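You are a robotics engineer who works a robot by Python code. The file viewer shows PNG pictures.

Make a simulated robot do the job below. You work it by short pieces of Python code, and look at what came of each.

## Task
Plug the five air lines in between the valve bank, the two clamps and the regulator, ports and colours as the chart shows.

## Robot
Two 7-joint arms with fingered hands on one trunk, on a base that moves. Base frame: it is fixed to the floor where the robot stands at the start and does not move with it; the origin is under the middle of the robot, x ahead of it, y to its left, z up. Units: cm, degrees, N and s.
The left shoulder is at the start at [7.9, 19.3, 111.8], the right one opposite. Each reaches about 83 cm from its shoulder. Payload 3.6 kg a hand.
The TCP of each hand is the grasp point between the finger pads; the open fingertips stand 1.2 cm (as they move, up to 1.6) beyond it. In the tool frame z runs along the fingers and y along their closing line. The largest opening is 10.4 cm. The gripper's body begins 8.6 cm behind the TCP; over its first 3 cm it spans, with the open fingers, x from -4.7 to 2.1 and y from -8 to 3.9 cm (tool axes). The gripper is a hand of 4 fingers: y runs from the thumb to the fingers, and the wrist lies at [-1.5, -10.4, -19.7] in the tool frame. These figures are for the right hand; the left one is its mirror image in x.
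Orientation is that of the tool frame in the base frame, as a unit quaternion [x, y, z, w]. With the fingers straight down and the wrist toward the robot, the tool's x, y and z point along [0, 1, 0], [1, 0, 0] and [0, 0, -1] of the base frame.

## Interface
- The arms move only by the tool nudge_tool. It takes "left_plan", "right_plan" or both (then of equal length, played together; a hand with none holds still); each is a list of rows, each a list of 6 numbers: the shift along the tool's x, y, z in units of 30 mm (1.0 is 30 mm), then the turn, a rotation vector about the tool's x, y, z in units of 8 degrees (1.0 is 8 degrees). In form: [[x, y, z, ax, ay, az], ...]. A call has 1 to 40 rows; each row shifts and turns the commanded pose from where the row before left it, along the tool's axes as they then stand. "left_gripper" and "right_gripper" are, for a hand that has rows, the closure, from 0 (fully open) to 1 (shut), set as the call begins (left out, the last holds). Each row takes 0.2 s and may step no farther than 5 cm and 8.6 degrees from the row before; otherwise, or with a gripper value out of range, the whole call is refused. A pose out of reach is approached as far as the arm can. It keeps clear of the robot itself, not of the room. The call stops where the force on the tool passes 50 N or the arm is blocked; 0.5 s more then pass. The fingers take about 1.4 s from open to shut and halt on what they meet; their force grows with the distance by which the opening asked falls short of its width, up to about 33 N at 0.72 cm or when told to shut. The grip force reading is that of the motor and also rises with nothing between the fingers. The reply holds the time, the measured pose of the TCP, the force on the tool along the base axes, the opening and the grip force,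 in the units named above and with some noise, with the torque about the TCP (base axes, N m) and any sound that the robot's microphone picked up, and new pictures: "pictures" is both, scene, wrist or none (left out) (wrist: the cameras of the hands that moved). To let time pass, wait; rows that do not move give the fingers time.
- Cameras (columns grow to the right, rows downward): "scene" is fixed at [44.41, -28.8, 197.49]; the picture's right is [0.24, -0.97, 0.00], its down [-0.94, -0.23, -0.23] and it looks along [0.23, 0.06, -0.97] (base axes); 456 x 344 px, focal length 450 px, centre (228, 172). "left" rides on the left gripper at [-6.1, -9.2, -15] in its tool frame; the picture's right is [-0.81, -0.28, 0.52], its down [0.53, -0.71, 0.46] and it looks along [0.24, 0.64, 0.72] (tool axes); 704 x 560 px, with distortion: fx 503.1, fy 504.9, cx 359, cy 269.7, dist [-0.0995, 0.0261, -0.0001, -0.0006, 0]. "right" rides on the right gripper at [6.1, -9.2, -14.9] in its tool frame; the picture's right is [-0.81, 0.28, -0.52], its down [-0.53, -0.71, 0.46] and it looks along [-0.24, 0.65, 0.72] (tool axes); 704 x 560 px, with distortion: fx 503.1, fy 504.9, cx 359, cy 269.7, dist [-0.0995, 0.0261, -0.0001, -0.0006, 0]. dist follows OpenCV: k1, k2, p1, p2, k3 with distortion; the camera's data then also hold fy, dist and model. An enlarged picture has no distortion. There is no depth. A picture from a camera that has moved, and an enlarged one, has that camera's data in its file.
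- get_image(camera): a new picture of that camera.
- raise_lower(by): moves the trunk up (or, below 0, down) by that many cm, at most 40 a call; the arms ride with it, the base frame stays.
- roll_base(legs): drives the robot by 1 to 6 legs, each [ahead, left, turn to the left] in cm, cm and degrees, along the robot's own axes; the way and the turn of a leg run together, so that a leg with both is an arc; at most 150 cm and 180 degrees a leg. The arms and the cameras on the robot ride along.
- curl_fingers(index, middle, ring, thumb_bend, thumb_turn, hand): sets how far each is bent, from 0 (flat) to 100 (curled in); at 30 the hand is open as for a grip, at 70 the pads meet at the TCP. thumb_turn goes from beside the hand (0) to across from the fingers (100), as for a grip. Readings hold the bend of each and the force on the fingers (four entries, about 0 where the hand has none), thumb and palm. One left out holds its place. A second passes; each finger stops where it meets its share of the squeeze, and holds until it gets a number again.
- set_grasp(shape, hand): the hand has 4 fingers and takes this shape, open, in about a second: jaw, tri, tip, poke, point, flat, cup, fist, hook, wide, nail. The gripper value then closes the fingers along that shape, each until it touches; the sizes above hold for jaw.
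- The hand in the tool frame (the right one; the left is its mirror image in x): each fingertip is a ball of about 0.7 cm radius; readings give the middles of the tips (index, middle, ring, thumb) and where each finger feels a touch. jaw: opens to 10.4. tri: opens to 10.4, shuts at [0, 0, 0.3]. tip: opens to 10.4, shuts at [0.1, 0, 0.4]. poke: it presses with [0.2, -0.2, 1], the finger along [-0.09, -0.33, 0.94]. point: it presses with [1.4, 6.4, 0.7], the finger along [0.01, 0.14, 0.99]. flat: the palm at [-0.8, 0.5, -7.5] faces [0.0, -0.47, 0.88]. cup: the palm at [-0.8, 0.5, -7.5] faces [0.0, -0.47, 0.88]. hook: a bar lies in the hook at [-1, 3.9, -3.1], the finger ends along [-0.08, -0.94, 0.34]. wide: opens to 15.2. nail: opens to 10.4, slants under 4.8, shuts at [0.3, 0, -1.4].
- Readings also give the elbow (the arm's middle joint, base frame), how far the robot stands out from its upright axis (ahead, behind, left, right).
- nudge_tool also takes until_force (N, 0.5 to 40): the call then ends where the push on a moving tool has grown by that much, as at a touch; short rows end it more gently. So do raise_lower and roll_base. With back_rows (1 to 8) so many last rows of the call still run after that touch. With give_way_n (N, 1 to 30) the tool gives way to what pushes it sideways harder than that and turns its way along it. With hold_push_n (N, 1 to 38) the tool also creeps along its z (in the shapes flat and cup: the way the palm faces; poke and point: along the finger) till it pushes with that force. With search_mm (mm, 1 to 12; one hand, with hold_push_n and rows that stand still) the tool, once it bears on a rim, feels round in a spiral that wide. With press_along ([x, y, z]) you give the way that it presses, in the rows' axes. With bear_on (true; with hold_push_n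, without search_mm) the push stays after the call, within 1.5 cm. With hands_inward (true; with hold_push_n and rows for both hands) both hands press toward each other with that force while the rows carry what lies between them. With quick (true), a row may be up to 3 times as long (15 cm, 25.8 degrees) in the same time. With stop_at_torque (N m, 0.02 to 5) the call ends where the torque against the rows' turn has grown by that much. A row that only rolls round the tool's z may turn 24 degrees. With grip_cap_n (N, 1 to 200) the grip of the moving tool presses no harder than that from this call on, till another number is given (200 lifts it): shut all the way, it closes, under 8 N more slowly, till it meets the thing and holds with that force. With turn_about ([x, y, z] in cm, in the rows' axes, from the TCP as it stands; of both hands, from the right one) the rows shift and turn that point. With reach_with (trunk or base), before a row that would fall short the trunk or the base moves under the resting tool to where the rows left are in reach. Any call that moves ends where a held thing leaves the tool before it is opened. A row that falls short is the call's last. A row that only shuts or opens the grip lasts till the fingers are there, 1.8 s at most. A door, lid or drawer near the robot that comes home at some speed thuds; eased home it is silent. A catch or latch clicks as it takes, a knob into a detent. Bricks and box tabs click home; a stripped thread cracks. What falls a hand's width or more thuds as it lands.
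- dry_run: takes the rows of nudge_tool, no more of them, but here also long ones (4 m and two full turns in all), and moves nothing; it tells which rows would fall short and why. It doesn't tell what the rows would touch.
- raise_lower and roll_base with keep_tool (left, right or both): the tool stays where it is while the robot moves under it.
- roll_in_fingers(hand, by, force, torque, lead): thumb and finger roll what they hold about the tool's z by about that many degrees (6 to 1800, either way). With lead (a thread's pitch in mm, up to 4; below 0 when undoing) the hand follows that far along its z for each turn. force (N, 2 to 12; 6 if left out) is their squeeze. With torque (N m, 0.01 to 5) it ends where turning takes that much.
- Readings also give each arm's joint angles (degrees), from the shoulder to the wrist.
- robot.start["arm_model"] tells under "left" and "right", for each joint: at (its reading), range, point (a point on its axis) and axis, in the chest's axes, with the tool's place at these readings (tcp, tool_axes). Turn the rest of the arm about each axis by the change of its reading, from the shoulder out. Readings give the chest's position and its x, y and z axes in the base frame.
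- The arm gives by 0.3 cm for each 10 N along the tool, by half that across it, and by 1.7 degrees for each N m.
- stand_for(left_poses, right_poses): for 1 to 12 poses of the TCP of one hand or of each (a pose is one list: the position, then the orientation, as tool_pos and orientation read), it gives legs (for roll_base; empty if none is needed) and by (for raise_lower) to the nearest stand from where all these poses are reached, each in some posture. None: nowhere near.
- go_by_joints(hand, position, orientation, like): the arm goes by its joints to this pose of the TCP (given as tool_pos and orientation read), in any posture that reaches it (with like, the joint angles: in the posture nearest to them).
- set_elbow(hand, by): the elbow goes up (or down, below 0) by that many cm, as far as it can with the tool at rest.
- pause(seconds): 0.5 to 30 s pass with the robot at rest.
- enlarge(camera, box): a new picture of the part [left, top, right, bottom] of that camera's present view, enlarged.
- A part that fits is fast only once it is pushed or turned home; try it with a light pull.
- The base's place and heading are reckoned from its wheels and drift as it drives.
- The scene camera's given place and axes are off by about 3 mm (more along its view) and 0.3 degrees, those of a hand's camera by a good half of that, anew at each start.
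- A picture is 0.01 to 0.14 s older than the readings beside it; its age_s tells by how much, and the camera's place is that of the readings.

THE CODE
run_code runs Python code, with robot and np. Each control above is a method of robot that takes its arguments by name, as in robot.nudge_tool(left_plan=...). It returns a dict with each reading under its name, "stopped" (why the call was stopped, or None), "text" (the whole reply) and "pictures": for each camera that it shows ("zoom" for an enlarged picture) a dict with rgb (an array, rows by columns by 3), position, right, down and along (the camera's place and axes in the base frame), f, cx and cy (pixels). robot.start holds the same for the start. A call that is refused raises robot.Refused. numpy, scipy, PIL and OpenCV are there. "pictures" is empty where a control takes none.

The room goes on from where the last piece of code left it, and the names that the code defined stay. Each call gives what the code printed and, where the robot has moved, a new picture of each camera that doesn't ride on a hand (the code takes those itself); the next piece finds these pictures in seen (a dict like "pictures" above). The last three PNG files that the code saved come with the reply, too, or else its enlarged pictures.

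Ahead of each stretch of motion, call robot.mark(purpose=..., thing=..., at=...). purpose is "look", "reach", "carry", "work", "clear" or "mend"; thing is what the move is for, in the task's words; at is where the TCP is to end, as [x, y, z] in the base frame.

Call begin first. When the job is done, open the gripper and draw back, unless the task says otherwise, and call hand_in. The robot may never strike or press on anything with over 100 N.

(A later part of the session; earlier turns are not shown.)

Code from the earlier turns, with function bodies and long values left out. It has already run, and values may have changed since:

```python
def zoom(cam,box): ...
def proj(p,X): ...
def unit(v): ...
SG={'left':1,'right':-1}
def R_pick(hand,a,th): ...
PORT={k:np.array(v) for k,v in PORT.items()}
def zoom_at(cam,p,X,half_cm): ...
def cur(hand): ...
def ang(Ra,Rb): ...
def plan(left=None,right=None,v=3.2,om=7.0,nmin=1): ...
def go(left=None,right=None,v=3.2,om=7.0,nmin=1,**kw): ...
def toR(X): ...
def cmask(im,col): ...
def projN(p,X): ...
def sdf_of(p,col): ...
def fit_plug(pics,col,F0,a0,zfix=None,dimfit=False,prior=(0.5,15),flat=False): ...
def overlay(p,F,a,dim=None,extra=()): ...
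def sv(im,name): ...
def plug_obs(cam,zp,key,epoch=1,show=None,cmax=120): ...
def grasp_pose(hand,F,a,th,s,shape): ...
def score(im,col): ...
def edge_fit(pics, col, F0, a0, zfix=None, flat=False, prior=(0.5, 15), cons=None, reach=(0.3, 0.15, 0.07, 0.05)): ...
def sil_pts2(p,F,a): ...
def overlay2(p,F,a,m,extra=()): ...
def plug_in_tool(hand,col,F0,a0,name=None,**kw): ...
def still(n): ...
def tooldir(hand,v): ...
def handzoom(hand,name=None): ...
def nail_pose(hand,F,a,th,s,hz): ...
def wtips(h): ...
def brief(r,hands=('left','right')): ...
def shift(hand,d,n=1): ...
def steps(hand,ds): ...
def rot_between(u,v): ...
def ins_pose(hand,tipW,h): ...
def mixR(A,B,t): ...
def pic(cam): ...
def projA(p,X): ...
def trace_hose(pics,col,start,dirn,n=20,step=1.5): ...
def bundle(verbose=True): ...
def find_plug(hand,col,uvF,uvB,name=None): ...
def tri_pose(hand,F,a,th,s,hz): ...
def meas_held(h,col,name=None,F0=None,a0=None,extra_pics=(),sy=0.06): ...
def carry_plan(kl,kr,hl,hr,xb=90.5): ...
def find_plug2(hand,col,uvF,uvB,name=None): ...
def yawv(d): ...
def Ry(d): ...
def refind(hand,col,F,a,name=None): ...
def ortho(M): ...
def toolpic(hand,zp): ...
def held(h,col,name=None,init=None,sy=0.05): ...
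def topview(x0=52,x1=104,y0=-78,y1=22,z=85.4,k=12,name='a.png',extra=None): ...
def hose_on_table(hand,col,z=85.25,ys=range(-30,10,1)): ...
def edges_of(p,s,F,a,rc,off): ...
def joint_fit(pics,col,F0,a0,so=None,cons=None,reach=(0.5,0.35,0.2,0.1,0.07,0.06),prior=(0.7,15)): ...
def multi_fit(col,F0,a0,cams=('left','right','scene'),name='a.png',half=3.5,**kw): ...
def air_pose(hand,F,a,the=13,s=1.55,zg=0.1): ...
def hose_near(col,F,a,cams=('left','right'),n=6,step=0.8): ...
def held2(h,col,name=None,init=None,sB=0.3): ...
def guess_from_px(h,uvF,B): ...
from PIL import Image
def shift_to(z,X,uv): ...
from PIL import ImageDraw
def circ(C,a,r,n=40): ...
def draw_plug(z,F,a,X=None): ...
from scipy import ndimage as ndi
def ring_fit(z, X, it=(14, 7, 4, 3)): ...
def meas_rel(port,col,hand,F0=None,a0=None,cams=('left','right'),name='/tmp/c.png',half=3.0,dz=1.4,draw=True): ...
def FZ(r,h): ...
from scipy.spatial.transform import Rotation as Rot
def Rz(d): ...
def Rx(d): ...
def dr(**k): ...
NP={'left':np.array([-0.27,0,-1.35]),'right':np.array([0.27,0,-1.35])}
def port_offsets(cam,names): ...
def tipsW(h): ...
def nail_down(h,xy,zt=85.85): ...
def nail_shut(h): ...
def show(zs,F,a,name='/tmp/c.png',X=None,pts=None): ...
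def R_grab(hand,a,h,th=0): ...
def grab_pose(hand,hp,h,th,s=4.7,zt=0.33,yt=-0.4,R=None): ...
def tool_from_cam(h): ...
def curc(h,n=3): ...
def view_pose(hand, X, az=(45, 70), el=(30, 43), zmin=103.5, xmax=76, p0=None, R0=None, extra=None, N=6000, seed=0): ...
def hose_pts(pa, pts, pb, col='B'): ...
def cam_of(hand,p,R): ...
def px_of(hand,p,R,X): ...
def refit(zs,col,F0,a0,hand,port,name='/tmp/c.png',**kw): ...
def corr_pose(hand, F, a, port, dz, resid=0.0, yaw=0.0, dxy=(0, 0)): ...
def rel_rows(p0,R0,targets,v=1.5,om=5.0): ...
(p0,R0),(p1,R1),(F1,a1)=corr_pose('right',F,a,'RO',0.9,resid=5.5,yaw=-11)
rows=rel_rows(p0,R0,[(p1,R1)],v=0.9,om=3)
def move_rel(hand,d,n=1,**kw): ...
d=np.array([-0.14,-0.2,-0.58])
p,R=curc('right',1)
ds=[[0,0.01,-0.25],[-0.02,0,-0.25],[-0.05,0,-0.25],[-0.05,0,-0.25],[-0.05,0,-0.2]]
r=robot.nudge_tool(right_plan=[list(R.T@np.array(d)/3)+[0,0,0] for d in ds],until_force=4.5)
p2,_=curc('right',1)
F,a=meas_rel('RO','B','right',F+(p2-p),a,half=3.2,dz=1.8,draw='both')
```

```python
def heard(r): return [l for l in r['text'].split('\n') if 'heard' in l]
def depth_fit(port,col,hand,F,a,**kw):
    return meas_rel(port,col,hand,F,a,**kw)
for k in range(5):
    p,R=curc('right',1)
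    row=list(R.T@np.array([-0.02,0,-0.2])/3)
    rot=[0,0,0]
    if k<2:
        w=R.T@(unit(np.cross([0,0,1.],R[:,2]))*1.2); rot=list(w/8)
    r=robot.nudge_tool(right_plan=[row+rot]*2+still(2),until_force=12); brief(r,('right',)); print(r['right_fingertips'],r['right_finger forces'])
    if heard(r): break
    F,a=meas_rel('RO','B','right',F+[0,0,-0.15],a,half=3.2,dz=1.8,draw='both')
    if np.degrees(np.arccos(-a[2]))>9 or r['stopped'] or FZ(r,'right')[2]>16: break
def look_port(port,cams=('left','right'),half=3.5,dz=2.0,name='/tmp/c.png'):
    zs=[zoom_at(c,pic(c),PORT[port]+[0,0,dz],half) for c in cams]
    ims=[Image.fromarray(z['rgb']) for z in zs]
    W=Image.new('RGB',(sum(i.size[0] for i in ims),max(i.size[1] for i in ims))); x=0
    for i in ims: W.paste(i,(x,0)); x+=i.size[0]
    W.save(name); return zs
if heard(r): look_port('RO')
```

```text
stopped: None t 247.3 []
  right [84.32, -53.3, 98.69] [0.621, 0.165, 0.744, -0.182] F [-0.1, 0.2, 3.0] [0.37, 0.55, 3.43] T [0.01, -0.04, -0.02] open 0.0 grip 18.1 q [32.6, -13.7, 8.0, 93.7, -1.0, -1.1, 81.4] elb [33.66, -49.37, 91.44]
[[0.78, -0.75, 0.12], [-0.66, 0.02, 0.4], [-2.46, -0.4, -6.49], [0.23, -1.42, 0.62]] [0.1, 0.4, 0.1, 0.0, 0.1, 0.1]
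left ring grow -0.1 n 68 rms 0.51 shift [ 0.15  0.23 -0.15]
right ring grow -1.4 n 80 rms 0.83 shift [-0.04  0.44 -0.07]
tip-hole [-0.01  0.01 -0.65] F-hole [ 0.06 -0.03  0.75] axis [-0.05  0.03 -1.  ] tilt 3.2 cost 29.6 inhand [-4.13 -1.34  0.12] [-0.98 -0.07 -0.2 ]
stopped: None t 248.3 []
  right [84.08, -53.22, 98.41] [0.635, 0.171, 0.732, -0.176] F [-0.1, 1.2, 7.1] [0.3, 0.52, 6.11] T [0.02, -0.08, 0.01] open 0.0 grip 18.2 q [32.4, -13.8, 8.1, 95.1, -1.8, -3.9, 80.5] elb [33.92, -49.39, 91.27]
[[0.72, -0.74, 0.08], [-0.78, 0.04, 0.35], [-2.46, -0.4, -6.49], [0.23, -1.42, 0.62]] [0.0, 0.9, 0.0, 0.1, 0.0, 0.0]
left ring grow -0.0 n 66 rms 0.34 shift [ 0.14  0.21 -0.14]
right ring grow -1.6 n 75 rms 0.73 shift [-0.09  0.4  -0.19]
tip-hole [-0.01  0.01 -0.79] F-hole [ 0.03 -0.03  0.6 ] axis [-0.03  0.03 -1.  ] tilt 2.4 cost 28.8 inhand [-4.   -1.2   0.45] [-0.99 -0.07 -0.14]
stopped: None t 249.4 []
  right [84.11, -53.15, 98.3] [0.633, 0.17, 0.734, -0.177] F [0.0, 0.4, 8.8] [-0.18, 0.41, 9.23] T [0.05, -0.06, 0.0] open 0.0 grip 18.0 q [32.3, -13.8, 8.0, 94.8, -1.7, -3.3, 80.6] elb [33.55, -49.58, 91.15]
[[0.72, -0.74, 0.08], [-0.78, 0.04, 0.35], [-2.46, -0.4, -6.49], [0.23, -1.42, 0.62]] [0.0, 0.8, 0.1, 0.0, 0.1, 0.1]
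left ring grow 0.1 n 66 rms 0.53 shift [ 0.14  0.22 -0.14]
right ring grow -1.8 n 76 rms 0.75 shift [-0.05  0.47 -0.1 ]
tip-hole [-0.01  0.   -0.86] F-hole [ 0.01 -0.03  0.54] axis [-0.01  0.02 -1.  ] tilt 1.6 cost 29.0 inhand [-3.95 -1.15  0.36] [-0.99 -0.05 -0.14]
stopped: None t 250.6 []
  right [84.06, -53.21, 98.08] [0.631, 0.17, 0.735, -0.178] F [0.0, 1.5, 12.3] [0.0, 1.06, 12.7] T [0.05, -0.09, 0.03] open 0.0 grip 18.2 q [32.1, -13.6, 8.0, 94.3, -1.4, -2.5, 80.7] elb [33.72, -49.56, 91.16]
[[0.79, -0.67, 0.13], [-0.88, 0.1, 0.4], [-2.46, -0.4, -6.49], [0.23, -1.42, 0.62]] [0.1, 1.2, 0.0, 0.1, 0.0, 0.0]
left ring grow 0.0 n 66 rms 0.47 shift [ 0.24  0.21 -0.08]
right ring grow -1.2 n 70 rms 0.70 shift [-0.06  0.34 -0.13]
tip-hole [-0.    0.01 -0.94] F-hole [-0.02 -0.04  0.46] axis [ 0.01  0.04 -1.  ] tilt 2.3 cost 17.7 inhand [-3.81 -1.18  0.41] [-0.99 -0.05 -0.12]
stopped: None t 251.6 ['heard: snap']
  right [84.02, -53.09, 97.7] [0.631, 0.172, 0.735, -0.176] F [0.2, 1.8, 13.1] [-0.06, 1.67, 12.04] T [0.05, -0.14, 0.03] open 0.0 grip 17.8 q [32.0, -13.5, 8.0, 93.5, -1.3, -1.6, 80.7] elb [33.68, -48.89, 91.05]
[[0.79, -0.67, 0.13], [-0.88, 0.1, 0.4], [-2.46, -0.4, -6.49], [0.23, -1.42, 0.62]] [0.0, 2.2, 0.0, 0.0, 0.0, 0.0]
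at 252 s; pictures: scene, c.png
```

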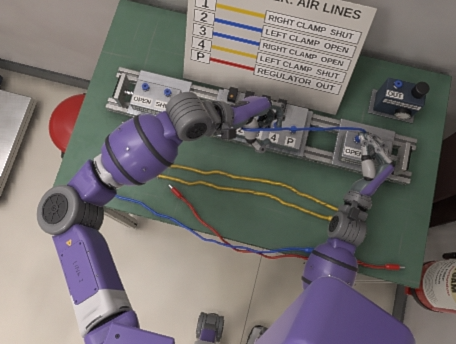

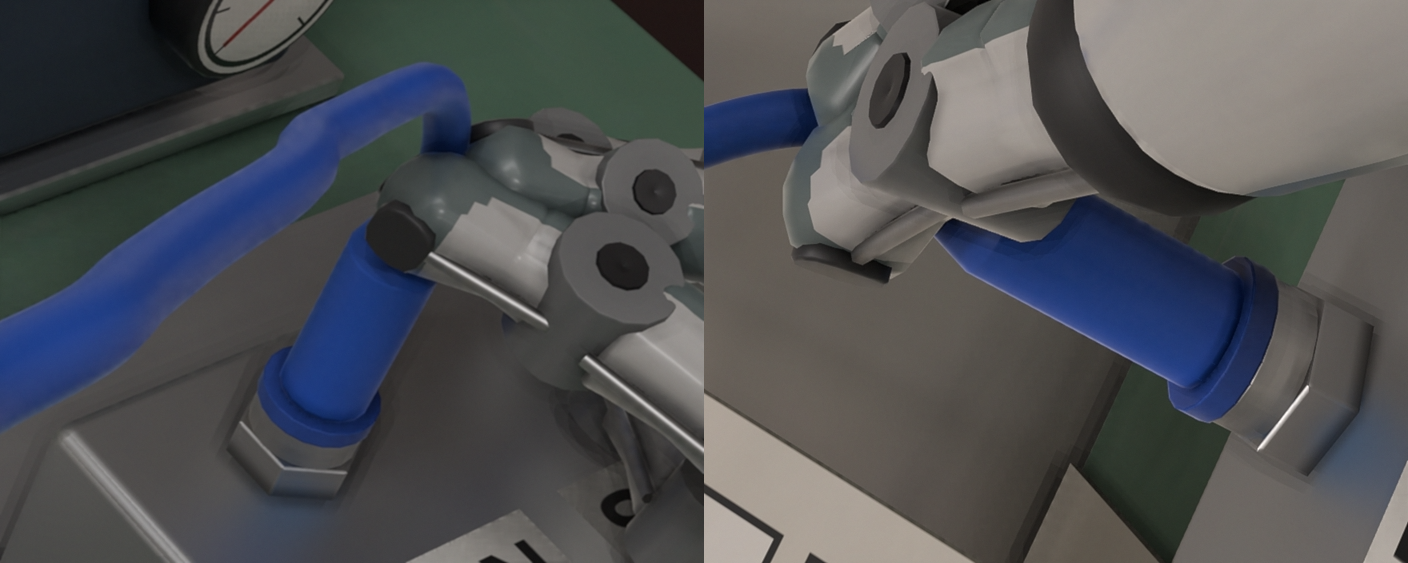

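```python
robot.mark(purpose='work',thing='blue air line plug in right clamp OPEN, light pull to check',at=[84.05,-53.1,98.5])
p,R=curc('right',1)
r=robot.nudge_tool(right_plan=[list(R.T@np.array([0,0,0.48])/3)+[0,0,0]]*3+still(2)); brief(r); print(r['right_fingertips'])
look_port('RO')
pS=pic('scene'); zS=zoom_at('scene',pS,np.array([77,-36,102.]),20); Image.fromarray(zS['rgb']).resize((912,688),Image.BICUBIC).save('/tmp/d_S.png')
pR=pic('right'); Image.fromarray(pR['rgb']).save('/tmp/d_R.png')
```

```text
stopped: None t 252.9 []
  left [75.63, -31.9, 106.6] [0.752, 0.552, -0.304, 0.193] F [0.8, -1.8, -1.6] [0.8, -0.81, -1.09] T [0.04, 0.02, -0.05] open 3.3 grip 0.0 q [91.8, 45.6, -58.6, 97.1, 90.9, -56.4, 40.1] elb [49.28, 2.56, 113.34]
  right [84.09, -53.22, 98.06] [0.639, 0.171, 0.729, -0.178] F [0.3, 2.4, -4.1] [-0.47, 2.6, -4.09] T [-0.06, -0.06, 0.06] open 0.0 grip 18.1 q [32.0, -13.8, 8.0, 95.4, -1.5, -4.4, 80.1] elb [33.4, -49.19, 91.25]
[[0.73, -0.72, 0.12], [-0.86, 0.0, 0.44], [-2.46, -0.4, -6.49], [0.23, -1.42, 0.62]]
at 253 s; pictures: scene, c.png, d_S.png, d_R.png
```

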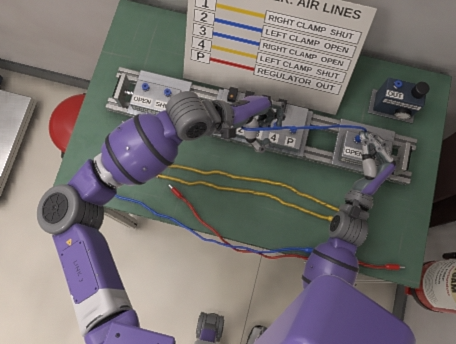

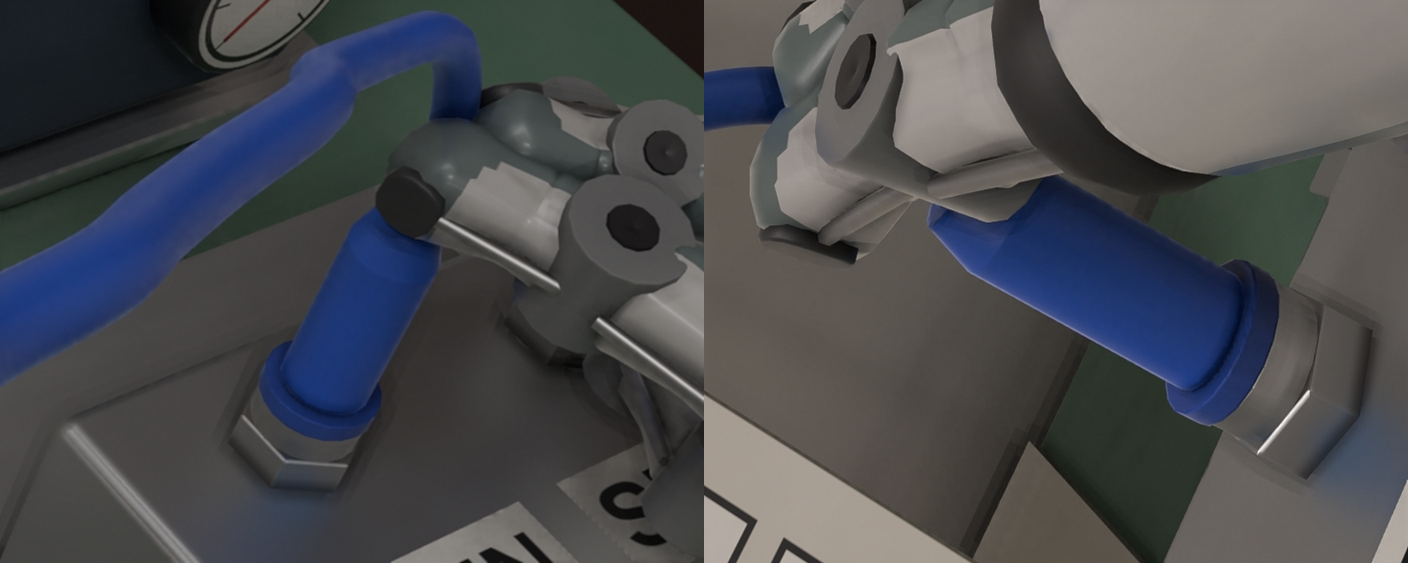

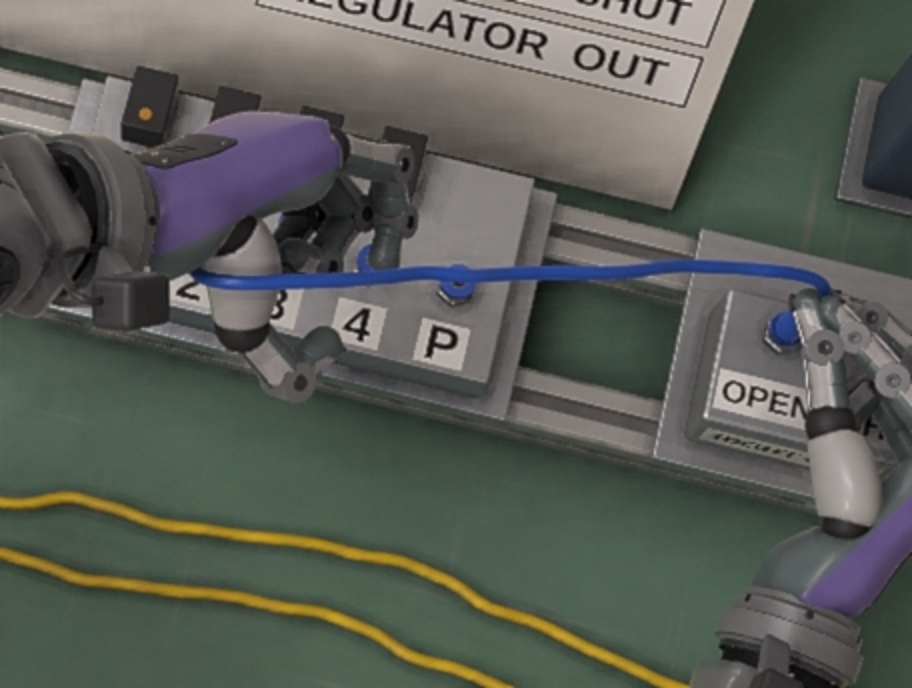

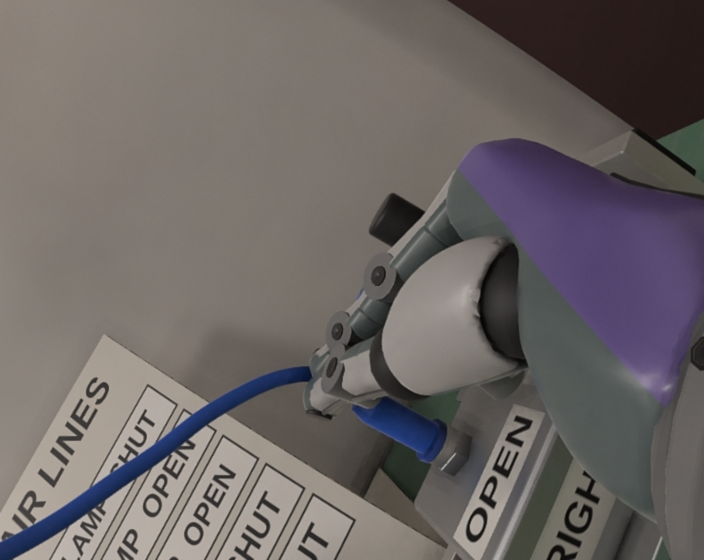

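```python
pr,Rr=cur('right')
Rw=R_grab('right',[0.1,-0.7,-0.7],45,12); pw=np.array([66.,-64,104])
robot.mark(purpose='clear',thing='blue air line at right clamp OPEN',at=list(map(float,pw)))
Rr_=[(pr-4.5*Rr[:,2]+[0,0,1.8],Rr),(pr+[-11,-6,5.5],mixR(Rr,Rw,0.4)),(pw,Rw)]
if dr(right=Rr_):
    P=plan(right=Rr_,v=2.6,om=6)
    r=robot.nudge_tool(right_plan=still(3)+P['right_plan'],right_gripper=0.72); brief(r)
pl,Rl=cur('left'); Tb=np.array([0,-3,-8.]); T0=pl+Rl@Tb; print(T0)
def about(T,R): return (T-R@Tb,R)
L=[about(np.array([76.,-30.5,111.5]),Ry(-10)@Rl),about(np.array([77.,-33,110.5]),Ry(-35)@Rl),about(np.array([78.,-33.5,111]),Ry(-62)@Rl)]
print([(p_,R_[:,1],R_[:,2]) for p_,R_ in L]); dr(left=L,v=1.0,om=4)
pR=pic('right'); Image.fromarray(pR['rgb']).save('/tmp/d_R.png')
```

```text
DRY: every row is in reach
stopped: None t 257.7 []
  left [75.59, -31.9, 106.57] [0.752, 0.552, -0.305, 0.193] F [0.2, -0.9, -0.4]  T [0.01, -0.01, -0.01] open 3.69 grip 0.1 q [91.8, 45.7, -58.6, 97.1, 90.9, -56.4, 40.1] elb [49.12, 2.91, 112.86]
  right [65.94, -63.89, 104.06] [0.669, 0.506, 0.544, 0.021] F [-0.5, -0.9, 0.2]  T [0.01, 0.02, 0.02] open 2.95 grip 0.0 q [-7.5, 42.4, 17.5, 136.7, -1.4, -17.5, 91.1] elb [17.13, -78.08, 100.59]
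[ 74.71 -25.94 112.63]
[(array([ 77.92, -36.46, 105.69]), array([ 0.94, -0.32,  0.12]), array([-0.11, -0.63, -0.77])), (array([ 81.19, -38.96, 106.04]), array([ 0.8 , -0.32,  0.51]), array([ 0.22, -0.63, -0.75])), (array([ 83.76, -39.46, 108.93]), array([ 0.49, -0.32,  0.81]), array([ 0.54, -0.63, -0.56]))]
DRY: every row is in reach
at 258 s; pictures: scene, d_R.png
```

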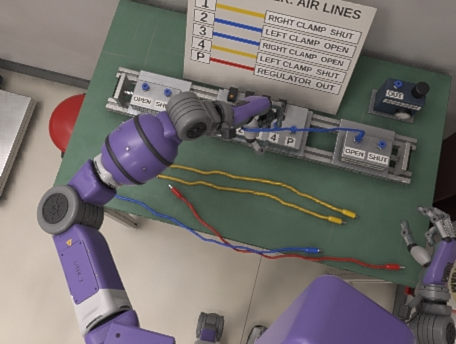

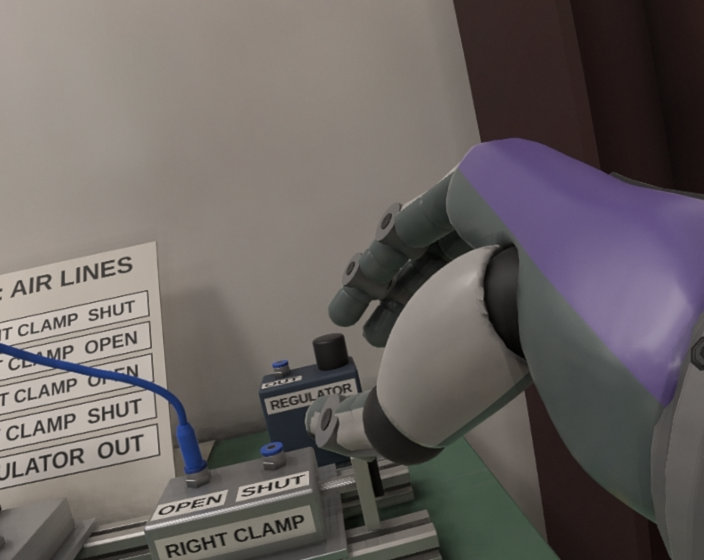

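```python
robot.mark(purpose='mend',thing='blue air line, slip its loop off the left thumb',at=[83.8,-39.5,108.9])
r=go(left=L,v=1.0,om=4,until_force=4); 
def views(X=(77,-38,102.),half=20,cams=('left',)):
    pS=pic('scene'); zS=zoom_at('scene',pS,np.array(X,float),half); Image.fromarray(zS['rgb']).resize((912,688),Image.BICUBIC).save('/tmp/d_S.png')
    for c in cams: Image.fromarray(pic(c)['rgb']).save('/tmp/d_%s.png'%c)
views(cams=('left','right'))
```

```text
stopped: None t 263.9 []
  left [83.72, -39.48, 108.85] [0.801, 0.375, 0.125, 0.45] F [-0.6, 0.0, 0.8]  T [0.02, -0.01, -0.02] open 3.35 grip 0.1 q [75.7, 33.6, -53.3, 98.4, 31.1, -14.5, 35.3] elb [49.32, -2.47, 105.11]
   left err [-0.04 -0.02 -0.08] 0.19 rows 22
at 264 s; pictures: scene, d_S.png, d_left.png, d_right.png
```

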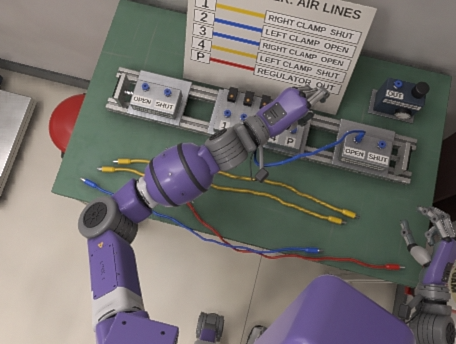

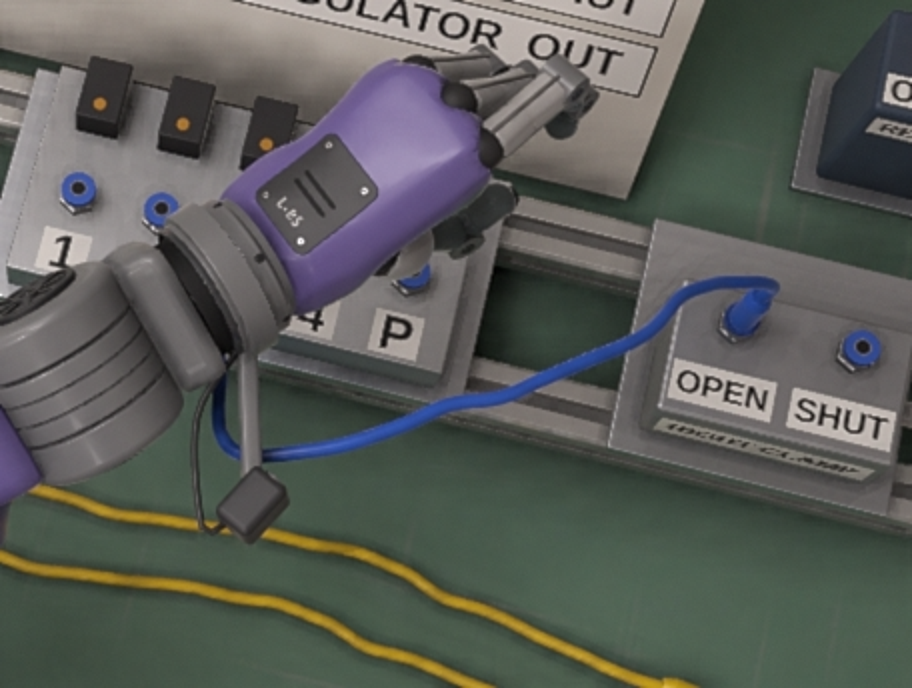

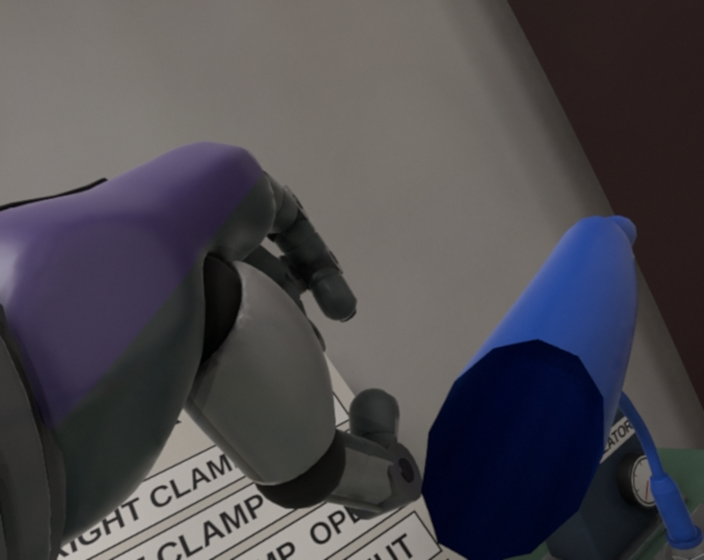

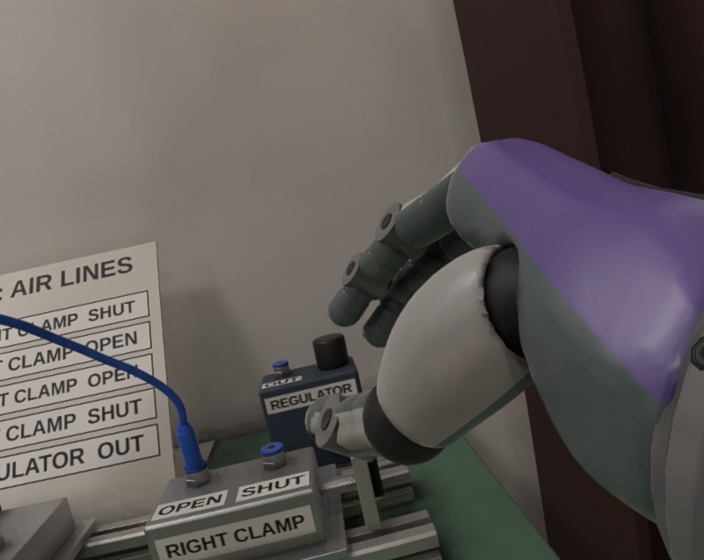

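```python
pl,Rl=cur('left')
L=[(pl+[-1,1.5,6],Rl),(pl+[-5,4,11],Ry(10)@Rl)]
robot.mark(purpose='mend',thing='blue air line, lift the left hand off its loop',at=list(map(float,L[-1][0])))
if dr(left=L):
    r=go(left=L,v=1.2,om=4,until_force=3); r=robot.pause(seconds=1.0); brief(r)
    views(cams=('left','right'))
```

```text
DRY: every row is in reach
stopped: None t 269.8 []
  left [78.64, -35.58, 119.88] [0.81, 0.411, 0.056, 0.414] F [-0.1, -0.2, -0.7]  T [0.0, -0.02, -0.04] open 3.35 grip 0.0 q [91.8, 46.0, -53.9, 112.7, 50.7, -33.0, 43.5] elb [49.39, 2.91, 113.72]
   left err [-0.08 -0.1   0.03] 0.34 rows 14
stopped: None t 270.8 []
  left [78.66, -35.56, 119.86] [0.81, 0.411, 0.056, 0.414] F [0.0, 0.5, 0.0] [-0.07, -0.28, 0.3] T [-0.03, -0.01, 0.04] open 3.35 grip 0.1 q [91.8, 46.0, -53.9, 112.7, 50.8, -32.9, 43.4] elb [49.39, 2.91, 113.72]
  right [65.95, -63.88, 104.06] [0.669, 0.506, 0.544, 0.021] F [0.9, 0.3, 0.8] [-0.24, -0.22, -0.14] T [-0.02, 0.0, 0.03] open 2.95 grip 0.1 q [-7.4, 42.2, 17.3, 136.5, -1.5, -17.4, 91.1] elb [16.91, -77.65, 100.27]
at 271 s; pictures: scene, d_S.png, d_left.png, d_right.png
```

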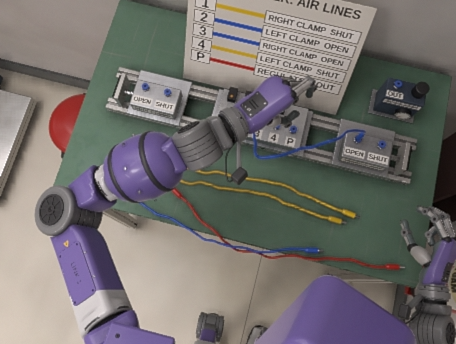

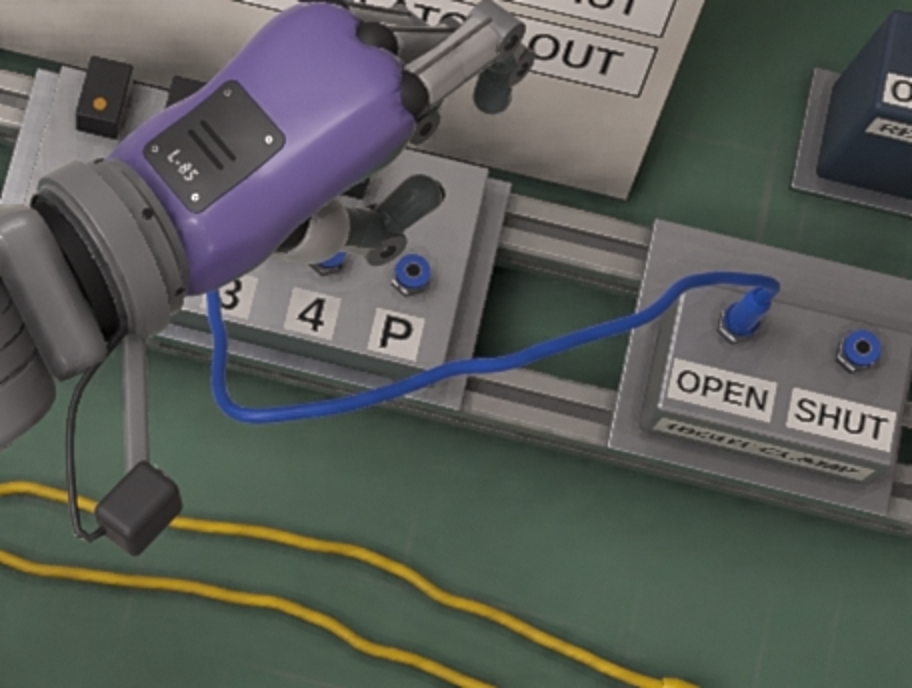

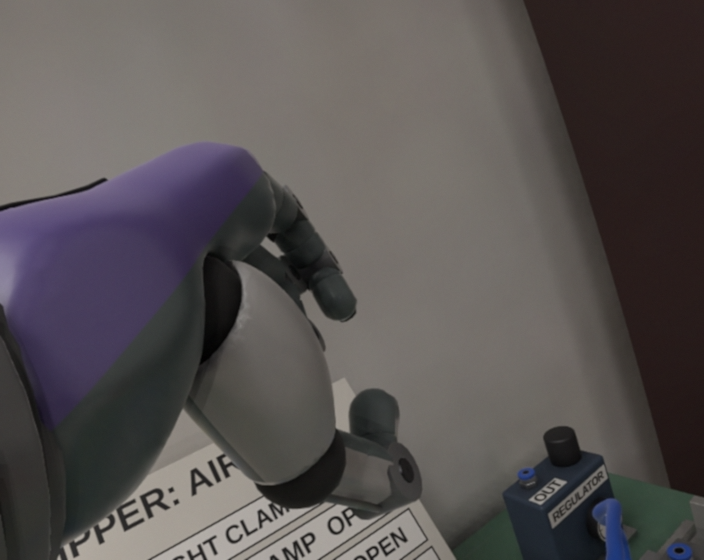

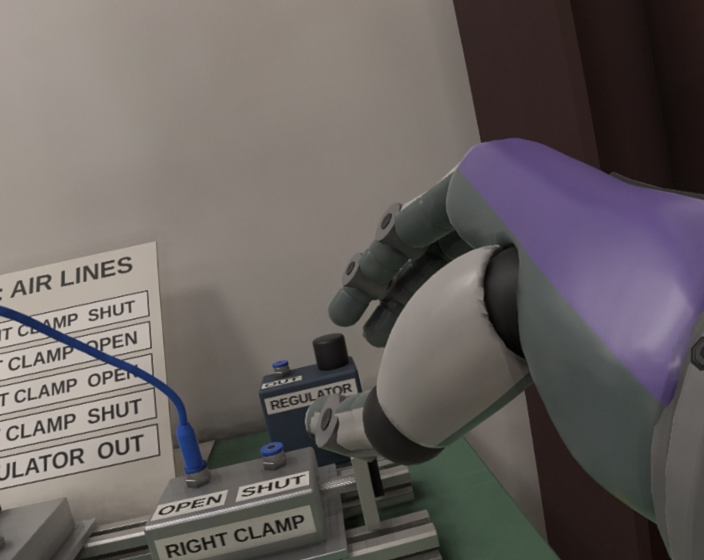

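```python
HS=np.array([[0.8,1.5,0.2,0.9],[-0.9,1.5,0.2,0.9],[0.1,-1.8,0,0.9],[0.9,4.3,-3.3,1.0],[-0.9,4.3,-3.5,1.0],[-2.7,3.8,-4.3,1.0],[-2.6,1.2,-3.8,1.0],[0.9,2.8,-7.3,1.4],[-2.9,2.6,-7.6,1.4],[-1,0.3,-9.3,3.2],[-1.2,-2.3,-11.5,3.3],[-1.5,-5.5,-14,3.6],[-1.5,-10.4,-19.7,5.2],[0.3,-5.8,-6,1.6],[0.3,-3,-8,2.1],[0.2,-4.3,-2.5,1.0],[6.1,-9.6,-15.8,2.3],[3.5,-7.5,-15,1.0]])
HN='index middle thumbtip idxK midK ringK ringD idxM ringM palm heel flange wrist thMCP thBase thIP cam strut'.split()
def spheres(hand,p,R):
    S=HS[:,:3]*[-SG[hand],1,1]; return p+S@R.T,HS[:,3]
def dens(P,step=0.7):
    P=np.array(P,float); s=np.r_[0,np.cumsum(np.linalg.norm(np.diff(P,axis=0),axis=1))]; t=np.arange(0,s[-1],step)
    return np.c_[[np.interp(t,s,P[:,i]) for i in range(3)]].T
ARCH={'B1':dens([(83.6,-27.6,93),(83.6,-27.6,96),(82.5,-27.7,100),(78,-28,106),(73,-29,112),(71.3,-31,114.5),(73,-37,113.5),(77,-43,109),(81,-47.5,104),(83.8,-51,100),(84.4,-51.8,97.2),(84.4,-51.8,94)])}
def path_poses(hand,W,n=8):
    p,R=cur(hand); out=[]
    for pt,Rt in W:
        out+=[(p+(pt-p)*i/n,mixR(R,Rt,i/n)) for i in range(1,n+1)]; p,R=pt,Rt
    return out
def clear(hand,W,other=None,n=8):
    PP=path_poses(hand,W,n); res={}
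    for k,(p,R) in enumerate(PP):
        C,r=spheres(hand,p,R)
        obs={nm:(A,0.3*np.ones(len(A))) for nm,A in ARCH.items()}
        o='left' if hand=='right' else 'right'
        obs[o]=spheres(o,*(other if other is not None else cur(o)))
        for nm,(A,ra) in obs.items():
            D=np.linalg.norm(C[:,None]-A[None],axis=2)-r[:,None]-ra[None]; i,j=np.unravel_index(D.argmin(),D.shape)
            if nm not in res or D[i,j]<res[nm][0]: res[nm]=(round(float(D[i,j]),1),HN[i],round((k+1)/n,2),np.round(A[j],0).tolist())
    print('CLEAR',hand,res); return res
zS=zoom_at('scene',pic('scene'),np.array([77,-38,104.]),22); im=Image.fromarray(zS['rgb']).resize((912,688),Image.BICUBIC); d=ImageDraw.Draw(im)
for q in ARCH['B1'][::2]:
    u,v=proj(zS,q)*2; d.ellipse([u-2,v-2,u+2,v+2],fill=(255,255,0))
im.save('/tmp/d_S.png')
pR=pic('right'); im=Image.fromarray(pR['rgb']); d=ImageDraw.Draw(im)
for q in ARCH['B1'][::2]:
    u,v=proj(pR,q); d.ellipse([u-2,v-2,u+2,v+2],fill=(255,255,0))
im.save('/tmp/d_R.png')
topview()
pl,Rl=cur('left')
Pn=np.array([68.9,-46.6,85.75]); Rp=R_pick('left',Rz(-8)@np.array([0,1.,0]),-10)
hov=Pn-Rp@NP['left']+np.array([0,0,4.5])
L=[(np.array([67,-42,120.]),mixR(Rl,Rp,0.15)),(np.array([64.5,-46,108.]),mixR(Rl,Rp,0.7)),(np.array([67,-46.5,96.]),Rp),(hov,Rp)]
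clear('left',L); dr(left=L+[(Pn-Rp@NP['left'],Rp)])
```

```text
CLEAR left {'B1': (3.3, 'thIP', 0.12, [72.0, -33.0, 114.0]), 'right': (11.6, 'cam', 4.0, [61.0, -63.0, 103.0])}
DRY: every row is in reach
at 271 s; pictures: scene, d_S.png, d_R.png, a.png
```

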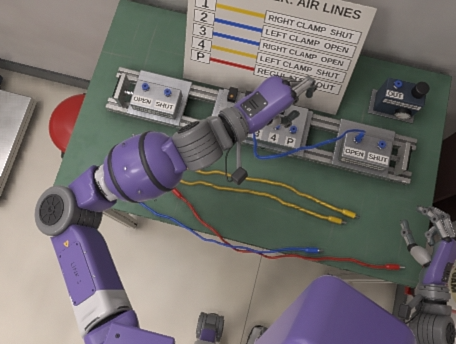

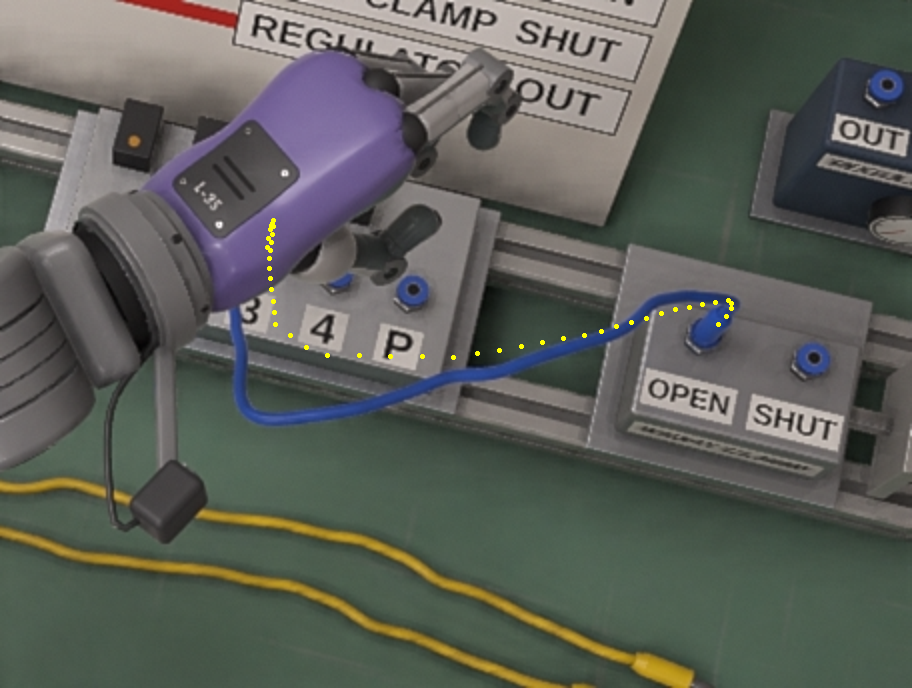

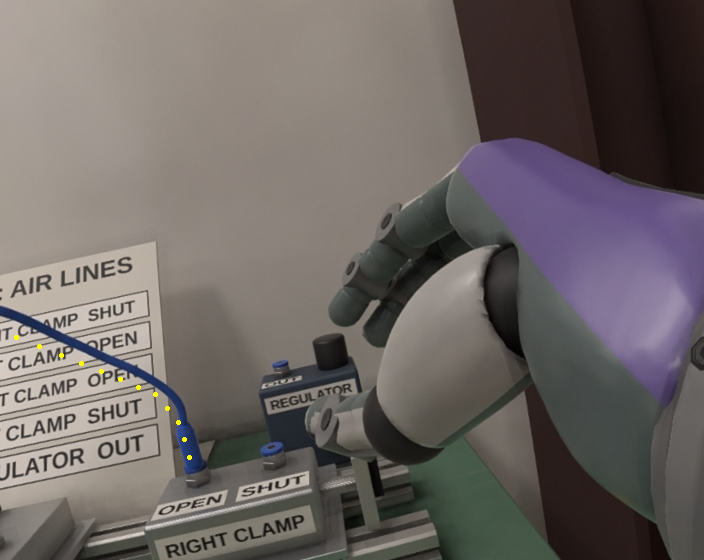

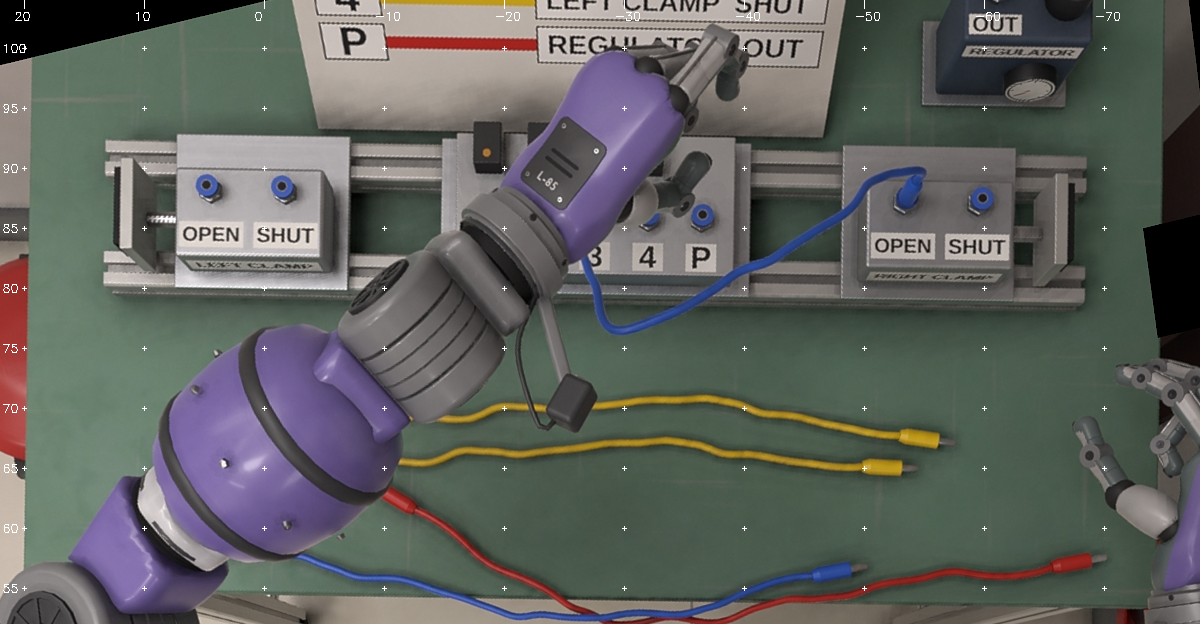

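```python
from scipy.optimize import least_squares
def resamp(P,n):
    P=np.array(P,float); s=np.r_[0,np.cumsum(np.linalg.norm(np.diff(P,axis=0),axis=1))]; t=np.linspace(0,s[-1],n)
    return np.c_[[np.interp(t,s,P[:,i]) for i in range(3)]].T
def fit_arch(col,P0,pics,Lh=56.0,n=29,ends=(True,True),name='/tmp/arch.png',wb=1.2):
    P0=resamp(P0,n); seg=Lh/(n-1); D=[]
    for p in pics:
        m=cmask(p['rgb'],col).astype(bool); D.append(ndi.gaussian_filter(ndi.distance_transform_edt(~m)-0.7*ndi.distance_transform_edt(m),0.8))
    def res(x,sc):
        P=x.reshape(-1,3); out=[]
        for p,dt in zip(pics,D):
            Q=projN(p,P); H,W=dt.shape; dep=(P-np.array(p['position']))@np.array(p['along'])
            ins=(Q[:,0]>0)&(Q[:,0]<W-1)&(Q[:,1]>0)&(Q[:,1]<H-1)&(dep>2)
            v=ndi.map_coordinates(dt,[np.clip(Q[:,1],0,H-1),np.clip(Q[:,0],0,W-1)],order=1)*np.abs(dep)/p['f']+0.2
            v=np.maximum(v,0); out.append(np.where(ins,v/np.sqrt(1+(v/sc)**2),0.3*sc)*2)
        d=np.diff(P,axis=0); out.append(4*(np.linalg.norm(d,axis=1)-seg)); out.append(wb*np.diff(d,axis=0).ravel())
        if ends[0]: out+= [10*(P[0]-P0[0]),2*(d[0]-[0,0,seg])]
        if ends[1]: out+= [10*(P[-1]-P0[-1]),2*(d[-1]+[0,0,seg])]
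        out.append(0.03*(P-P0).ravel())
        return np.concatenate(out)
    x=P0.ravel()
    for sc in (3,1.2,0.6): x=least_squares(res,x,args=(sc,),max_nfev=25,diff_step=2e-4).x
    P=x.reshape(-1,3); ims=[]
    for p in pics:
        im=Image.fromarray(p['rgb']).convert('RGB'); d=ImageDraw.Draw(im)
        for q,(u,v) in zip(P,projN(p,P)):
            if (q-np.array(p['position']))@np.array(p['along'])>2: d.ellipse([u-2,v-2,u+2,v+2],fill=(255,255,255))
        ims.append(im)
    W=Image.new('RGB',(sum(i.size[0] for i in ims),max(i.size[1] for i in ims))); x0=0
    for i in ims: W.paste(i,(x0,0)); x0+=i.size[0]
    W.save(name); return P
up=np.array([0,0,3.24])
g=[PORT['3']+up,(82,-27.2,100),(77,-27,105),(71,-28,110),(68.7,-29.5,112.5),(70,-33,113.5),(74,-39,111),(79,-45,106),(83,-50,101.5),PORT['RO']+up]
P=fit_arch('B',g,[zS,pR]); print(P[::2])
ARCH['B1']=dens(np.vstack([PORT['3'],P,PORT['RO']]))
clear('left',L)
```

```text
[[ 83.6  -27.65  95.9 ]
 [ 82.39 -27.26  99.6 ]
 [ 79.88 -26.84 102.67]
 [ 76.79 -26.73 105.19]
 [ 73.36 -27.24 107.17]
 [ 70.24 -28.56 109.19]
 [ 69.68 -31.77 111.24]
 [ 71.25 -35.28 112.23]
 [ 73.35 -38.68 112.03]
 [ 75.56 -41.84 110.91]
 [ 78.01 -44.49 109.16]
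 [ 80.37 -46.71 106.81]
 [ 82.09 -49.05 104.04]
 [ 83.53 -51.06 100.91]
 [ 84.4  -51.76  97.11]]
CLEAR left {'B1': (4.9, 'ringM', 2.38, [73.0, -39.0, 112.0]), 'right': (11.6, 'cam', 4.0, [61.0, -63.0, 103.0])}
at 271 s; pictures: arch.png
```

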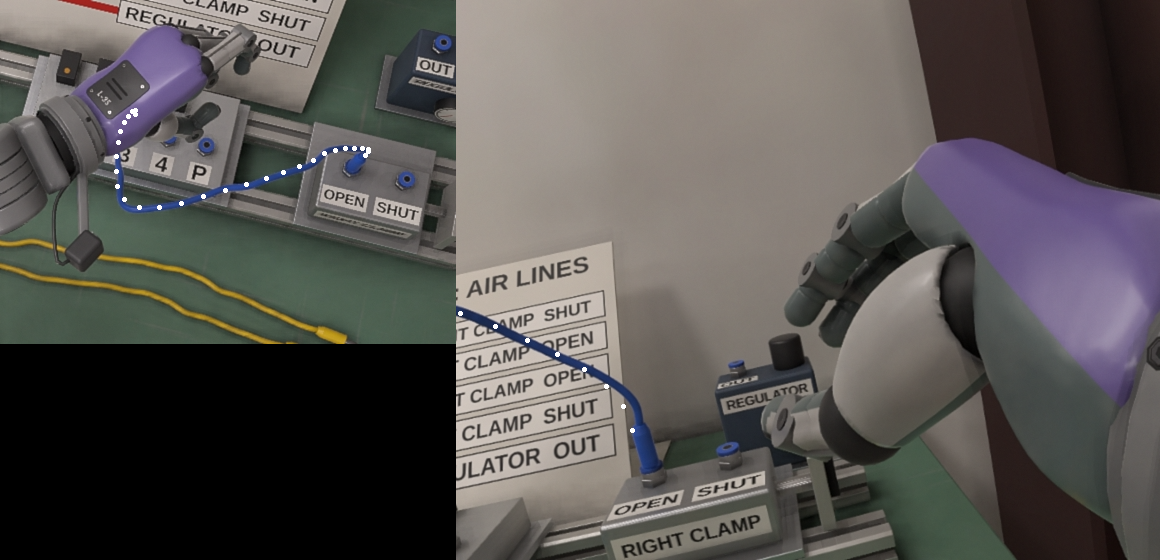

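```python
robot.mark(purpose='reach',thing='yellow air line, hose near its right plug',at=list(map(float,Pn-Rp@NP['left'])))
r=go(left=L,left_gripper=0.83); 
pL=pic('left'); Image.fromarray(pL['rgb']).save('/tmp/d_L.png')
def hose_line(hand,col,c,dirn,z=85.25,span=8,step=1.0,w=1.6,p=None):
    # centre of the hose on the table near point c, sampled along dirn
    p=pic(hand) if p is None else p; M=ndi.gaussian_filter(cmask(p['rgb'],col).astype(float),0.7)
    d=unit(np.array([dirn[0],dirn[1],0.])); n=np.array([-d[1],d[0],0]); out=[]
    for t in np.arange(-span,span+0.01,step):
        k=np.arange(-w,w+0.001,0.02); Pq=np.array([c[0],c[1],z])+t*d+k[:,None]*n; Q=projN(p,Pq)
        v=ndi.map_coordinates(M,[Q[:,1],Q[:,0]],order=1,cval=0); lab,nl=ndi.label(v>0.5)
        if nl:
            cs=[(abs(k[lab==i].mean()),k[lab==i].mean(),(lab==i).sum()*0.02) for i in range(1,nl+1)]; _,km,wd=min(cs)
            out.append((t,*(np.array([c[0],c[1],z])+t*d+km*n)[:2],wd))
    return np.array(out)
print(hose_line('left','Y',Pn,[0.14,1],span=10,p=pL)); print(tipsW('left')[0],tipsW('left')[3])
```

```text
stopped: None t 274.8 []
  left [69.01, -46.5, 89.09] [0.753, 0.653, -0.067, 0.058] F [0.0, -0.4, -0.1]  T [-0.01, -0.02, 0.0] open 1.86 grip 0.0 q [82.7, 16.1, -78.4, 104.3, 27.2, -80.1, 78.7] elb [53.52, -11.97, 105.46]
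   left err [0.11 0.07 0.22] 0.21 rows 18
[[ -9.    67.59 -55.5    1.46]
 [ -8.    67.73 -54.51   1.46]
 [ -7.    67.82 -53.52   1.36]
 [ -6.    67.89 -52.52   0.74]
 [ -5.    67.96 -51.52   0.72]
 [ -4.    68.11 -50.53   0.74]
 [ -3.    68.31 -49.55   0.74]
 [ -2.    68.49 -48.56   0.72]
 [ -1.    68.64 -47.57   0.7 ]
 [  0.    68.82 -46.59   0.7 ]
 [  8.    70.48 -38.74   0.38]
 [  9.    70.83 -37.78   0.68]
 [ 10.    70.91 -36.78   0.72]]
[ 70.63 -46.76  90.5 ] [ 67.35 -46.26  90.56]
at 275 s; pictures: scene, d_L.png
```

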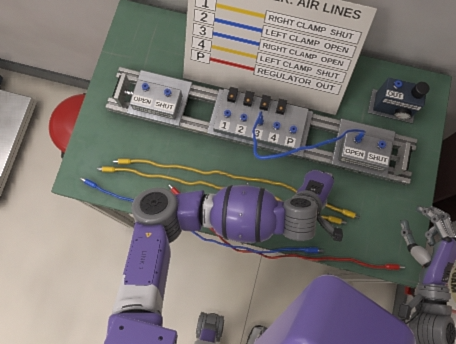

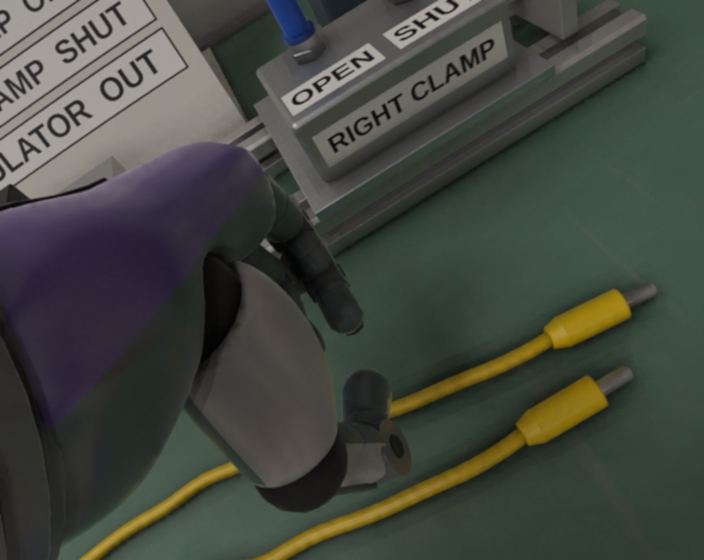

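```python
r=nail_down('left',(68.95,-46.6),zt=85.7)
T=tipsW('left')
if min(T[0][2],T[3][2])<85.95:
    r=nail_shut('left')
    robot.mark(purpose='carry',thing='yellow air line, right end up to the right hand',at=[70,-49.5,99.5])
    r=robot.nudge_tool(left_plan=steps('left',[np.array([0,0,0.8])]*2+[np.array([0.05,-0.2,1.2])]*2),grip_cap_n=10); brief(r,('left',)); print(r['left_fingertips'])
z=zoom('left',[290,230,660,530]); 
```

```text
stopped: stopped in row 6 (left hand): the force on the tool changed by as much as was asked; the commanded pose now lies on the row's line, as far along as the tool got t 277.7 []
  left [68.81, -46.77, 84.51] [0.752, 0.653, -0.068, 0.057] F [0.4, 0.2, 1.3]  T [0.04, 0.07, 0.03] open 1.82 grip 0.1 q [79.0, 15.7, -81.3, 99.5, 22.9, -74.4, 79.5] elb [52.07, -12.34, 103.53]
  left index [ 70.43 -47.03  85.91] thumb [ 67.11 -46.62  86.04] touch []
stopped: None t 280.0 []
  left [68.91, -46.58, 84.27] [0.752, 0.653, -0.068, 0.057] F [-0.6, -0.2, 2.7] [-0.43, -0.01, 2.29] T [0.05, 0.03, -0.02] open 0.0 grip 4.7 q [78.9, 15.7, -81.4, 99.6, 22.7, -74.4, 79.5] elb [52.18, -12.37, 103.54]
  left index [ 69.3  -46.83  85.59] thumb [ 67.81 -46.37  85.8 ] touch []
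[[-0.42, 0.42, -1.27], [0.94, -0.39, -5.58], [2.45, -0.59, -6.31], [-0.22, -1.12, -1.51]]
stopped: None t 281.2 []
  left [68.83, -47.13, 88.26] [0.753, 0.653, -0.067, 0.058] F [0.3, 1.1, 0.3]  T [0.01, 0.0, -0.05] open 0.0 grip 9.8 q [81.5, 15.2, -78.6, 103.0, 25.9, -79.6, 78.6] elb [53.13, -12.46, 104.6]
[[-0.42, 0.42, -1.27], [0.8, -0.19, -5.78], [2.43, -0.41, -6.58], [-0.22, -1.12, -1.51]]
at 281 s; pictures: scene, 787_zoom.png
```

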